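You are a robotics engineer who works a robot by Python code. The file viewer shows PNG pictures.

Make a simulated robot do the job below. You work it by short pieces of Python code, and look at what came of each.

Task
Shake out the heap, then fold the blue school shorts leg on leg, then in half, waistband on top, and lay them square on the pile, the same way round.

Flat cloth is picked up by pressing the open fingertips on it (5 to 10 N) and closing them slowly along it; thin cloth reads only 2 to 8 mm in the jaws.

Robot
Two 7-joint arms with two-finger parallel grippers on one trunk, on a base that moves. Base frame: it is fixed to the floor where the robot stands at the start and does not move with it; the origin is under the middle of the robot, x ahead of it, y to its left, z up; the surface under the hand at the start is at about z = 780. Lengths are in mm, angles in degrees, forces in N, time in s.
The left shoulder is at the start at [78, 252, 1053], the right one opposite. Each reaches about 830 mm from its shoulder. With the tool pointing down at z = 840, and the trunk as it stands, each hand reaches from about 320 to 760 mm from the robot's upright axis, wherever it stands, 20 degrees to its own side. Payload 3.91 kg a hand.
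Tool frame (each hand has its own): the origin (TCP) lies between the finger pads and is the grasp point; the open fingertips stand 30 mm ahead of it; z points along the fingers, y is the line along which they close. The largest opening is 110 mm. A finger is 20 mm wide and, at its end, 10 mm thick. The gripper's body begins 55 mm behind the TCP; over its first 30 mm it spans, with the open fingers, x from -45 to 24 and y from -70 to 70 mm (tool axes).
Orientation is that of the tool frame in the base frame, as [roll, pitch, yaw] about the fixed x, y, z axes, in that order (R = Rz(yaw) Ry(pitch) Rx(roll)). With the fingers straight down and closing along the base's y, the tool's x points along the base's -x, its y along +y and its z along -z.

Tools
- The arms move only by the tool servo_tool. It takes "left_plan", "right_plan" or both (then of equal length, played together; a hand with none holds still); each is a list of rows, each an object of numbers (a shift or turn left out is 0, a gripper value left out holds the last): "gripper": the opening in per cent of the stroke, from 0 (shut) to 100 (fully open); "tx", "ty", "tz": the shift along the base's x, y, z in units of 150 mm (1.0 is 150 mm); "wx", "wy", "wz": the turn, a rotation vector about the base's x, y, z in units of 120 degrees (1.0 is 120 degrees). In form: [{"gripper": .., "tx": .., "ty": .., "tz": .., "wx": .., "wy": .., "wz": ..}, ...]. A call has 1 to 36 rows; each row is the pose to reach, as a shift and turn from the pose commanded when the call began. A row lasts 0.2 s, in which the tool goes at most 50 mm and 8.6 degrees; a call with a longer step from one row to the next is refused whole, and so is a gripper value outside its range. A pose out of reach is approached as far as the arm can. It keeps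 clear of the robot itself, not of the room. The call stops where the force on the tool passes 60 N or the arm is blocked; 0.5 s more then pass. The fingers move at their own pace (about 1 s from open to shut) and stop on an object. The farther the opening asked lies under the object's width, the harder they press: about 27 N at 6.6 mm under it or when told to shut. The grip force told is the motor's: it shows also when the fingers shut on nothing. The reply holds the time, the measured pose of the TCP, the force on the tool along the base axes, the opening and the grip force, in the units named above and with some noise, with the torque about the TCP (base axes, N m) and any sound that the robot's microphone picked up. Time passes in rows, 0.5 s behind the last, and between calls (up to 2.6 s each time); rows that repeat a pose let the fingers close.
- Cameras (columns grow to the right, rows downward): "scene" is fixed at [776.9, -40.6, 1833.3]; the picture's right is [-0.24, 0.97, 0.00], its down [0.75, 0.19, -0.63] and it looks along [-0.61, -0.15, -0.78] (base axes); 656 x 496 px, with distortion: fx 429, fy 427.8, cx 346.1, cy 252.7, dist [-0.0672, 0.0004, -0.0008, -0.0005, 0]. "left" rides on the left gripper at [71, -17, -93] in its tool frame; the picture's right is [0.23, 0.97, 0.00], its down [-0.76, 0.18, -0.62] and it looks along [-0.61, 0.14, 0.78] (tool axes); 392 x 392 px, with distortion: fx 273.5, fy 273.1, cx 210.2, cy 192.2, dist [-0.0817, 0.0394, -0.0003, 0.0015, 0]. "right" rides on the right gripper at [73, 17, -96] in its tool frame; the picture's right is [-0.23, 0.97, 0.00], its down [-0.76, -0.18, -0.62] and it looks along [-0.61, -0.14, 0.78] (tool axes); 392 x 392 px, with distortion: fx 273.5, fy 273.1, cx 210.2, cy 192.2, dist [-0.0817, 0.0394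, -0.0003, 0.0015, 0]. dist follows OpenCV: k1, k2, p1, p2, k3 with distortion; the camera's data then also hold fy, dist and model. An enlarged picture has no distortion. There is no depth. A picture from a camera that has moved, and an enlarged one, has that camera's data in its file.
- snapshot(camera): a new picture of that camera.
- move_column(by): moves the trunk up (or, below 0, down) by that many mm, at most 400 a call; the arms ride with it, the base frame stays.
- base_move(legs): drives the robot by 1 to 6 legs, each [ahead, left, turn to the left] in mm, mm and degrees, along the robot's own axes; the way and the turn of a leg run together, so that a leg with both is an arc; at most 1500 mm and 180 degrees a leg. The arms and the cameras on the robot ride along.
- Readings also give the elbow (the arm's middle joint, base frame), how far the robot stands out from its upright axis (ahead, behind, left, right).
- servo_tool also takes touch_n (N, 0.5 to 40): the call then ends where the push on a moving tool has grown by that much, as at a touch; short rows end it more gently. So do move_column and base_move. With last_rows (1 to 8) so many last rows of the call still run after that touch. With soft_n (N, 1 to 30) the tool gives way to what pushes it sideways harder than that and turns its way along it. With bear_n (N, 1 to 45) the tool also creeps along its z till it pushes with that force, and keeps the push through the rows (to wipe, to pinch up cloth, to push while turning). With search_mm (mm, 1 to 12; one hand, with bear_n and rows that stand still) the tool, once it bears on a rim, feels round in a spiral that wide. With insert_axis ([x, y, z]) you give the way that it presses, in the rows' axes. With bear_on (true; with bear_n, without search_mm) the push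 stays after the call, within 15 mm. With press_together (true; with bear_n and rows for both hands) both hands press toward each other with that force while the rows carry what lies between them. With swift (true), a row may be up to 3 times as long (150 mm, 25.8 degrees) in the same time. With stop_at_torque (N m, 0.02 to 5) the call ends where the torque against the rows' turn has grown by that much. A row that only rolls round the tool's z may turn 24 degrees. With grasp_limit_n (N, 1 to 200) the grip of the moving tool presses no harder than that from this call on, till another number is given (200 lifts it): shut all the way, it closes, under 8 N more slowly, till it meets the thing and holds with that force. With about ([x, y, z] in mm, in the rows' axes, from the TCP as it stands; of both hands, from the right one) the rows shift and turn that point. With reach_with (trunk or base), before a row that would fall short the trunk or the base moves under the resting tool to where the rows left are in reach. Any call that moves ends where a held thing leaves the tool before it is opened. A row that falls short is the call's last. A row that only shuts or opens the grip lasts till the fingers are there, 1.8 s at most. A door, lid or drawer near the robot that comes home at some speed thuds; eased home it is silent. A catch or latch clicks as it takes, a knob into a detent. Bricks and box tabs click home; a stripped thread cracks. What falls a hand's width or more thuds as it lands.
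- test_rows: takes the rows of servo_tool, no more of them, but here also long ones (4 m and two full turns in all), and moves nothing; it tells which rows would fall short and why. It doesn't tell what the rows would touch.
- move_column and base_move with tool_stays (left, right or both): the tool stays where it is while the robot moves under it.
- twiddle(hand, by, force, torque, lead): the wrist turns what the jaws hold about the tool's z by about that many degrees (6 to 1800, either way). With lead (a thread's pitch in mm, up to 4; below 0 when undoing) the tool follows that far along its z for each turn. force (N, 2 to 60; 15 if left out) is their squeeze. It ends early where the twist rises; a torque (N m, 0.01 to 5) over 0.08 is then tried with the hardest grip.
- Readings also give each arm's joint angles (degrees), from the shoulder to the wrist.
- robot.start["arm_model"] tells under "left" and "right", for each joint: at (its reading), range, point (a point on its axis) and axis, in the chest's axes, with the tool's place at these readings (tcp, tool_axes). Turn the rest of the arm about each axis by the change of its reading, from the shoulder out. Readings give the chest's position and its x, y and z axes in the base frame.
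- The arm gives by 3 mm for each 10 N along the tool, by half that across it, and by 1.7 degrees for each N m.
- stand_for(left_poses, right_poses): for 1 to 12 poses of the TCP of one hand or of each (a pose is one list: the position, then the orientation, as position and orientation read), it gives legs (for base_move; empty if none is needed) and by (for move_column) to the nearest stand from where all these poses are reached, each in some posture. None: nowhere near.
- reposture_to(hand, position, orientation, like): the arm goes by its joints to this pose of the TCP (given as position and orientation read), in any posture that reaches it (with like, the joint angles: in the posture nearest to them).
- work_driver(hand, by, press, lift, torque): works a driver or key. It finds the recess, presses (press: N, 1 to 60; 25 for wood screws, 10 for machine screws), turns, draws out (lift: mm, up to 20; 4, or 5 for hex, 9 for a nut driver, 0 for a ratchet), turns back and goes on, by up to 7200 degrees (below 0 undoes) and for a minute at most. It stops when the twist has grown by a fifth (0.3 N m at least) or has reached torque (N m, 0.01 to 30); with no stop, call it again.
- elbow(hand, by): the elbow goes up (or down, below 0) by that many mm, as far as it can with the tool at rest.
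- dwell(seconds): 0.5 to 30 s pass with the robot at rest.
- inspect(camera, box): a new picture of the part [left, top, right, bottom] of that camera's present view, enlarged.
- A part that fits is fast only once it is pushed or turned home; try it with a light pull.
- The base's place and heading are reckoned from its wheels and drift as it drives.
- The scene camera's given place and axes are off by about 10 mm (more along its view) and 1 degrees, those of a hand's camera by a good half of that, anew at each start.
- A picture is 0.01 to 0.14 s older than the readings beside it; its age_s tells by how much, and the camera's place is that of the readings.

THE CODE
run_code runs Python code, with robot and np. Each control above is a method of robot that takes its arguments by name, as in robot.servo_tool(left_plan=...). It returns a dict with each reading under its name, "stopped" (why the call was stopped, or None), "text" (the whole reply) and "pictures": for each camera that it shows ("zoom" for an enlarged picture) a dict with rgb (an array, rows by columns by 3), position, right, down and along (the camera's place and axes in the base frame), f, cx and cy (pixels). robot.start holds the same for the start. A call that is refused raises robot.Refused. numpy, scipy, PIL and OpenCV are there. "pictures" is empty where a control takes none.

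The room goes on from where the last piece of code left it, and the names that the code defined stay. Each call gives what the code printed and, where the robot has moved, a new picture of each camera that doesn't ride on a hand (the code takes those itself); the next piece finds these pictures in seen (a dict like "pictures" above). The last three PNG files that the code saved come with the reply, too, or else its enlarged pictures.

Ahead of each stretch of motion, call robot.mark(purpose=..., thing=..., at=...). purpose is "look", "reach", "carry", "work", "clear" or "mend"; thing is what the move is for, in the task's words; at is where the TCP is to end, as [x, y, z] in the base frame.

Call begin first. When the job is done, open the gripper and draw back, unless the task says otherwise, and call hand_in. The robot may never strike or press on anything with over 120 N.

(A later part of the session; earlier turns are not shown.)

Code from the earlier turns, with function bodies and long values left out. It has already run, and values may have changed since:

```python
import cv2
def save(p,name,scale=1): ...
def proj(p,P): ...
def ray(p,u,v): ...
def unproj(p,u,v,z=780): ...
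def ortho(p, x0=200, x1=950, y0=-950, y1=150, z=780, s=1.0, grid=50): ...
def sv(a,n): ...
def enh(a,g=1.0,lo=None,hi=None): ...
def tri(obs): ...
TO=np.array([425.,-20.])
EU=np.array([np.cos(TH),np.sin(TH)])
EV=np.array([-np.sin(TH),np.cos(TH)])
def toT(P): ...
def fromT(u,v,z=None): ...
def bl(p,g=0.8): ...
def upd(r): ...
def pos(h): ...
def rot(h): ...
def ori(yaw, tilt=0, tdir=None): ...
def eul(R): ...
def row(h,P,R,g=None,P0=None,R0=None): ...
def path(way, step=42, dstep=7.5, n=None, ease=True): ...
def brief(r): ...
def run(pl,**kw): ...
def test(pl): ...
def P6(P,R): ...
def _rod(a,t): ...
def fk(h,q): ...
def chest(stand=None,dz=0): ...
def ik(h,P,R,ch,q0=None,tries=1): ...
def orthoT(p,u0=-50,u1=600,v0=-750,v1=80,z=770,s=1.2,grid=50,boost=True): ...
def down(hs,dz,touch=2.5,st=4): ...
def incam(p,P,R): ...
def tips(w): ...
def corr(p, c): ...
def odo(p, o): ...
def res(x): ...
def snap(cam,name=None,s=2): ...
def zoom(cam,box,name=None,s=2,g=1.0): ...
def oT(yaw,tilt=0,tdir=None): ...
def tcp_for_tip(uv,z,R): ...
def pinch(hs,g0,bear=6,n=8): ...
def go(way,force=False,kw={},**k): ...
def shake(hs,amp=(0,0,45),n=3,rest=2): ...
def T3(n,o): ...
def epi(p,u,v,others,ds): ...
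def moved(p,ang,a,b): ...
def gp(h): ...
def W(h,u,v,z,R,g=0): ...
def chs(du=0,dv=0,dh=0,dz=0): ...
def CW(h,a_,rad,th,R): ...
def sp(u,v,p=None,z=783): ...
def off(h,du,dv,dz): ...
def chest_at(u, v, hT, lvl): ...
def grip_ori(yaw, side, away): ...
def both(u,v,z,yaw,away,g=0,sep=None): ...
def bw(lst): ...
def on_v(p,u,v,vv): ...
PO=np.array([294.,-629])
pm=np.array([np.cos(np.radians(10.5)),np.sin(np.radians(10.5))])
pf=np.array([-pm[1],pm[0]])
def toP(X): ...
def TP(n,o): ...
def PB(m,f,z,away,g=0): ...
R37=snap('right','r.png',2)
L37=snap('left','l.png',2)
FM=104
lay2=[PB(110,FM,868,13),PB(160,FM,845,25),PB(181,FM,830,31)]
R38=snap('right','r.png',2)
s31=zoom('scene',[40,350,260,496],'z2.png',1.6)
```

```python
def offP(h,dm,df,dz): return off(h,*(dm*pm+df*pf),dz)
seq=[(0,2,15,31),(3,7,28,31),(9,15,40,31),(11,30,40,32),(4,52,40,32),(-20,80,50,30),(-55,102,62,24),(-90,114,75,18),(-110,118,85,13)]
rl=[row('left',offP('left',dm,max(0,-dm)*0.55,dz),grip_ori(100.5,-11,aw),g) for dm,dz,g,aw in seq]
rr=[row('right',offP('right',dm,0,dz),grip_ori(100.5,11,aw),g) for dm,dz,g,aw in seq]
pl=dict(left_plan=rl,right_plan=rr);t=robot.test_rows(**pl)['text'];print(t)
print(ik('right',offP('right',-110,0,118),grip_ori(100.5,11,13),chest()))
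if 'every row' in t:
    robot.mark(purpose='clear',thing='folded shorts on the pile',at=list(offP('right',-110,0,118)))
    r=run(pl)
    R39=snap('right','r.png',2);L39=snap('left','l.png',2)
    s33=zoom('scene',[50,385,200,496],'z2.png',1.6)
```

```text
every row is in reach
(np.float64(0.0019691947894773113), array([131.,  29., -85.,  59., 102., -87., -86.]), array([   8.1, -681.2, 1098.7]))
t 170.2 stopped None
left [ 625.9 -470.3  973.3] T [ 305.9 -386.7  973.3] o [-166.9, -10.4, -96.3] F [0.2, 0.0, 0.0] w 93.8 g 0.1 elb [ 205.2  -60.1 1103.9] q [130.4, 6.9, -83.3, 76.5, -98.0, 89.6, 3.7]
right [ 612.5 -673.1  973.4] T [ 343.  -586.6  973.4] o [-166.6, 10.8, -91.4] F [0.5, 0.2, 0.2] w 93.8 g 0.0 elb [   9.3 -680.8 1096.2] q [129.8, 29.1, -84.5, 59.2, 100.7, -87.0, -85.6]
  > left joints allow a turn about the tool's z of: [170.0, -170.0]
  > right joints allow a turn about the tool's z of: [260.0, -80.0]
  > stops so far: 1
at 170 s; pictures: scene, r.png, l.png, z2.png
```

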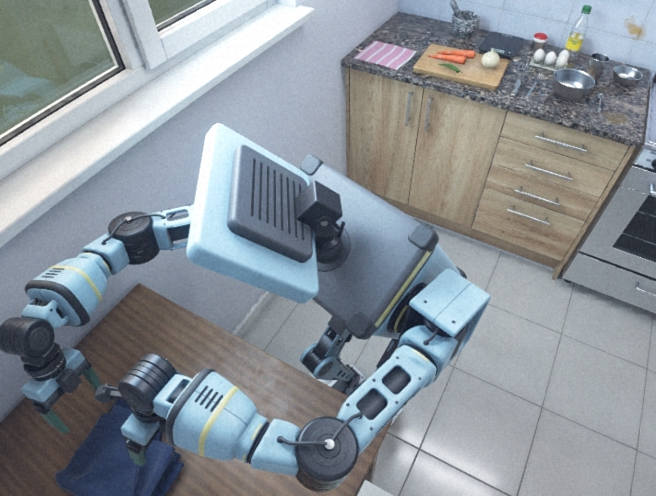

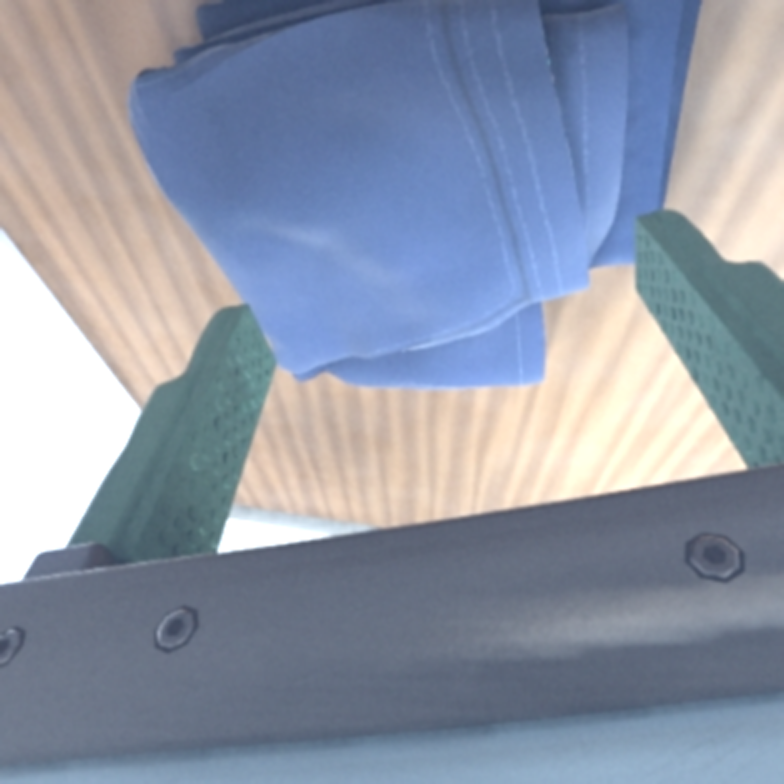

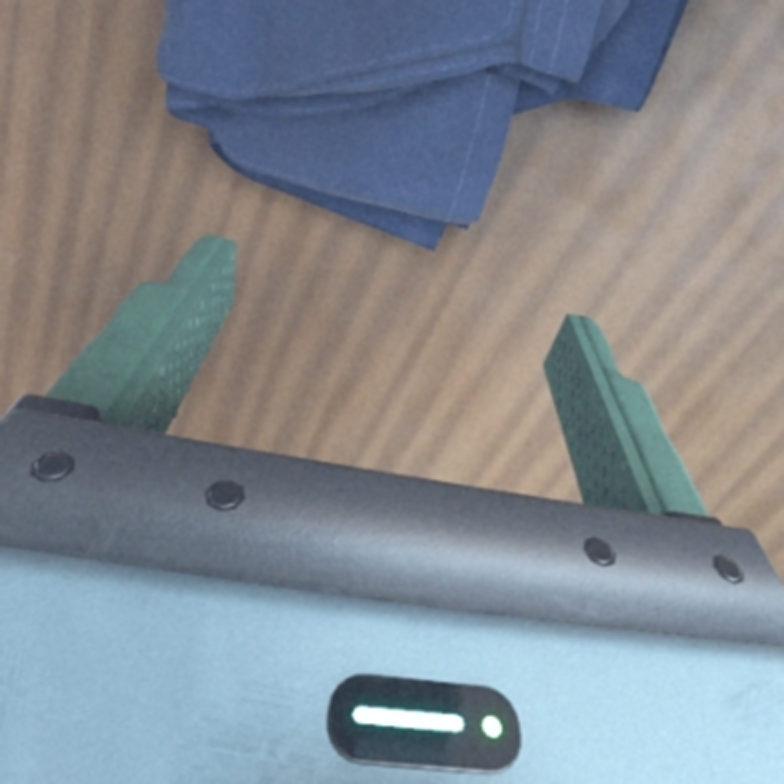

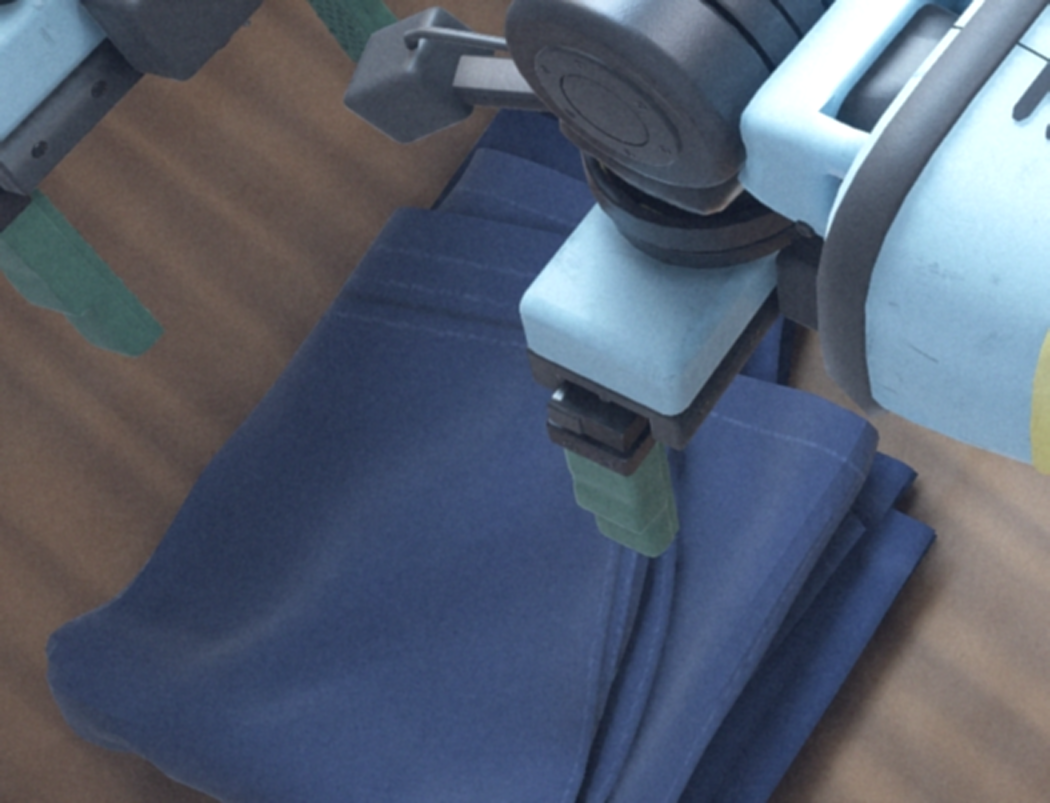

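```python
robot.mark(purpose='clear',thing='folded shorts on the pile',at=list(fromT(215,-400,1030)))
r=go({'left':[(fromT(160,-110,1030),oT(80,0),100)],'right':[(fromT(215,-400,1030),oT(85,0),100)]},step=36)
s34=zoom('scene',[45,380,205,496],'z2.png',1.6)
def orthoP(p,z,s=3):
    ms=np.arange(270,-40,-1/s);fs=np.arange(290,-50,-1/s);M,F=np.meshgrid(ms,fs,indexing='ij')
    T=PO+M[...,None]*pm+F[...,None]*pf;XY=TO+T[...,:1]*EU+T[...,1:]*EV
    uv=np.nan_to_num(proj(p,np.concatenate([XY,np.full(M.shape+(1,),float(z))],-1)),nan=-100).astype(np.float32)
    im=cv2.remap(bl(p),uv[...,0],uv[...,1],cv2.INTER_CUBIC)
    pts=np.array([(1,4),(212,8),(216,78),(212,220),(77,244),(62,228),(58,146),(0,144)],float)
    cv2.polylines(im,[np.int32(np.c_[(290-pts[:,1])*s,(270-pts[:,0])*s])],True,(255,0,0),1);return im
sv(orthoP(s34,825),'z1.png');sv(orthoP(R39,825),'z0.png')
TP('wb left corner',[(R39,590/2,287/2),(L39,581/2,82/2)])
TP('hem outer',[(R39,543/2,382/2),(L39,478/2,221/2),(s33,878/1.6,430/1.6)])
TP('fold left',[(R39,297/2,378/2),(L39,168/2,108/2)])
TP('fold right',[(R39,135/2,78/2),(s33,50/1.6,645/1.6)])
TP('back wb corner',[(R39,622/2,5/2),(s33,478/1.6,150/1.6)])
```

```text
t 172.8 stopped None
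left [ 552.4 -166.2 1029.8] T [ 159.6 -110.2 1029.8] o [179.9, -0.1, -114.3] F [0.4, 0.0, -0.1] w 109.8 g 0.1 elb [ 163.4  184.1 1123.7] q [137.5, 49.7, -73.9, 125.9, -65.3, 105.7, -3.9]
right [ 534.5 -461.3 1030.1] T [ 215.1 -400.6 1030.1] o [179.9, 0.0, -109.1] F [0.5, -0.1, 0.0] w 110.2 g 0.1 elb [  21.7 -635.2 1165.9] q [142.6, 20.4, -88.5, 89.7, 108.9, -98.3, -29.3]
  > left joints allow a turn about the tool's z of: [170.0, -180.0]
  > right joints allow a turn about the tool's z of: [210.0, -140.0]
  > stops so far: 1
wb left corner pile frame [ 23.7 153.8 814.8] [1. 1.]
hem outer pile frame [ 54.4 220.3 825.5] [2.9 3.5 6.2]
fold left pile frame [214.5 208.  826.1] [2.4 2.4]
fold right pile frame [203.3   3.1 835.7] [4.1 4.1]
back wb corner pile frame [ 16.9  19.3 822.2] [6. 6.]
at 173 s; pictures: scene, z2.png, z1.png, z0.png
```

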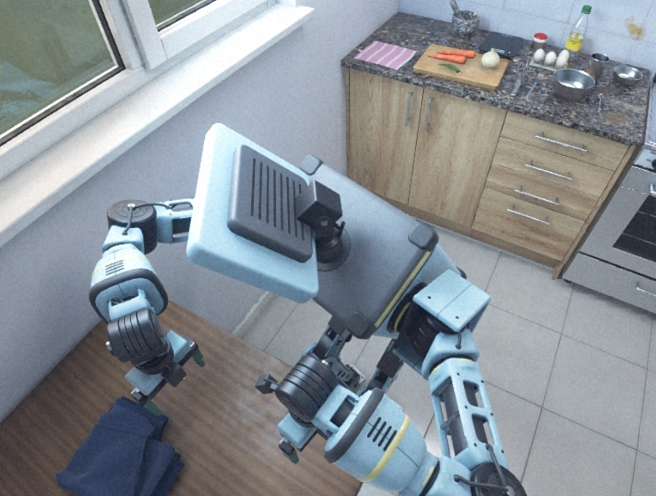

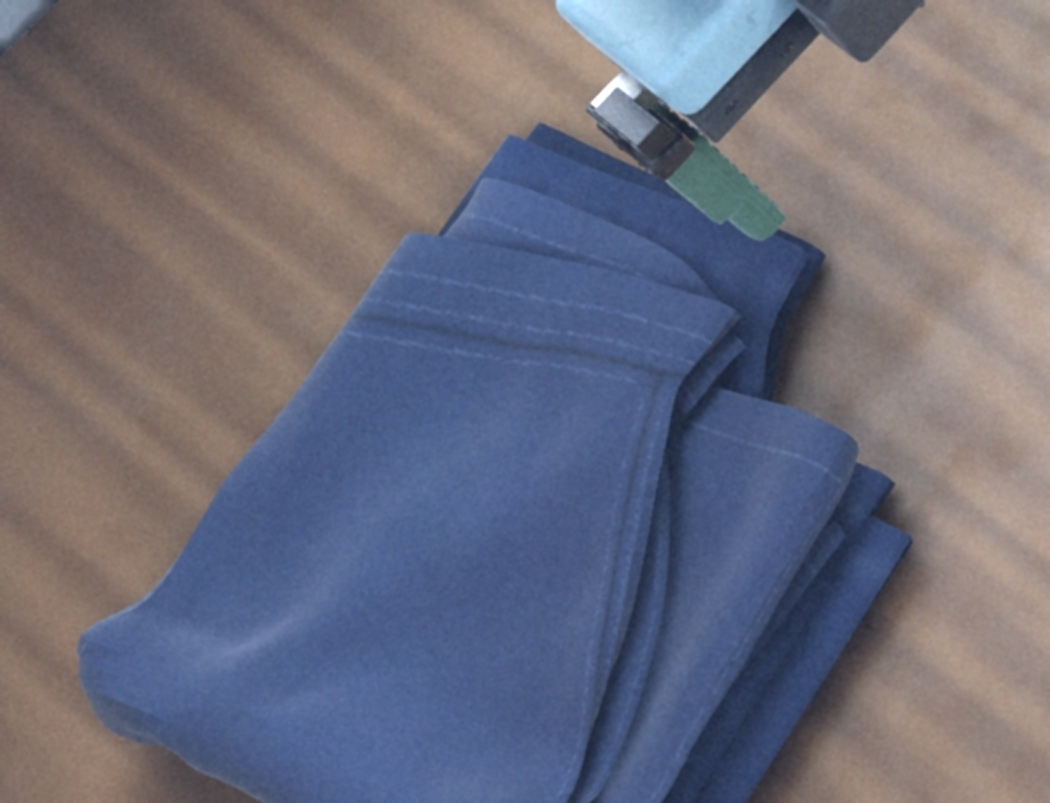

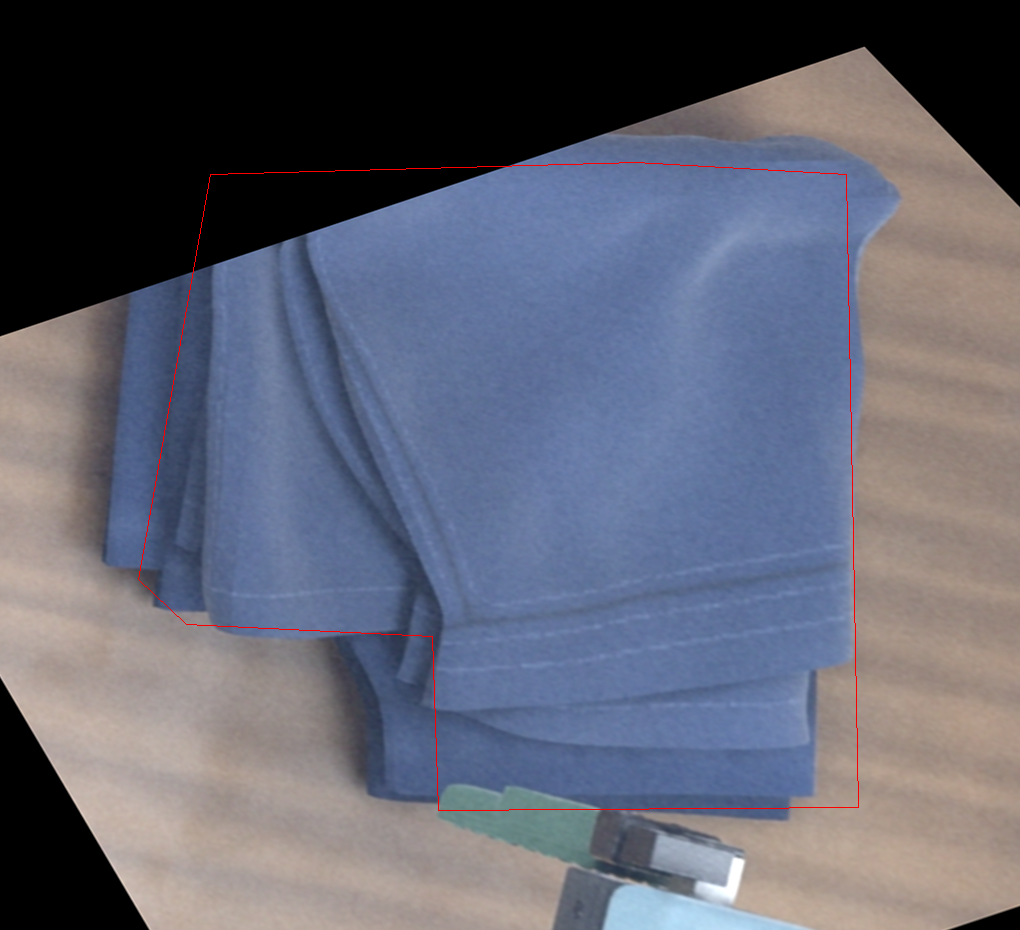

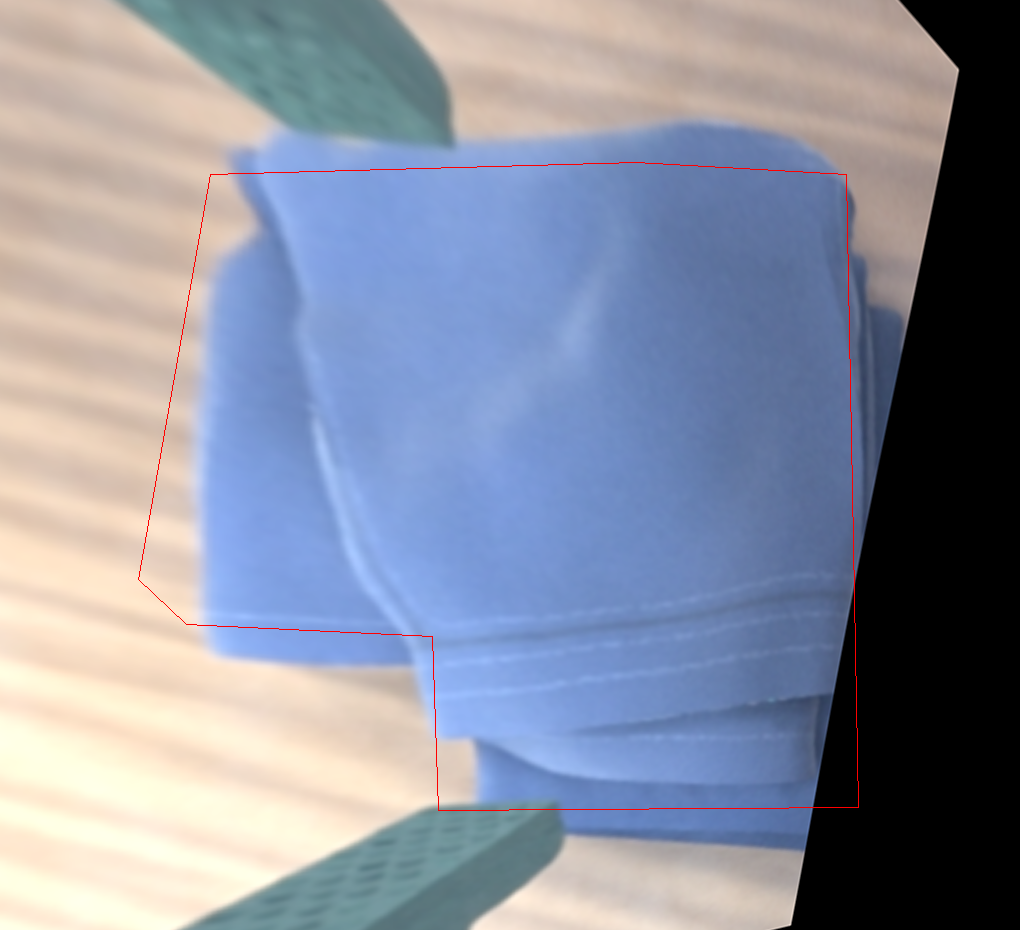

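Request:
hand_in()

```text
Handed in.
```

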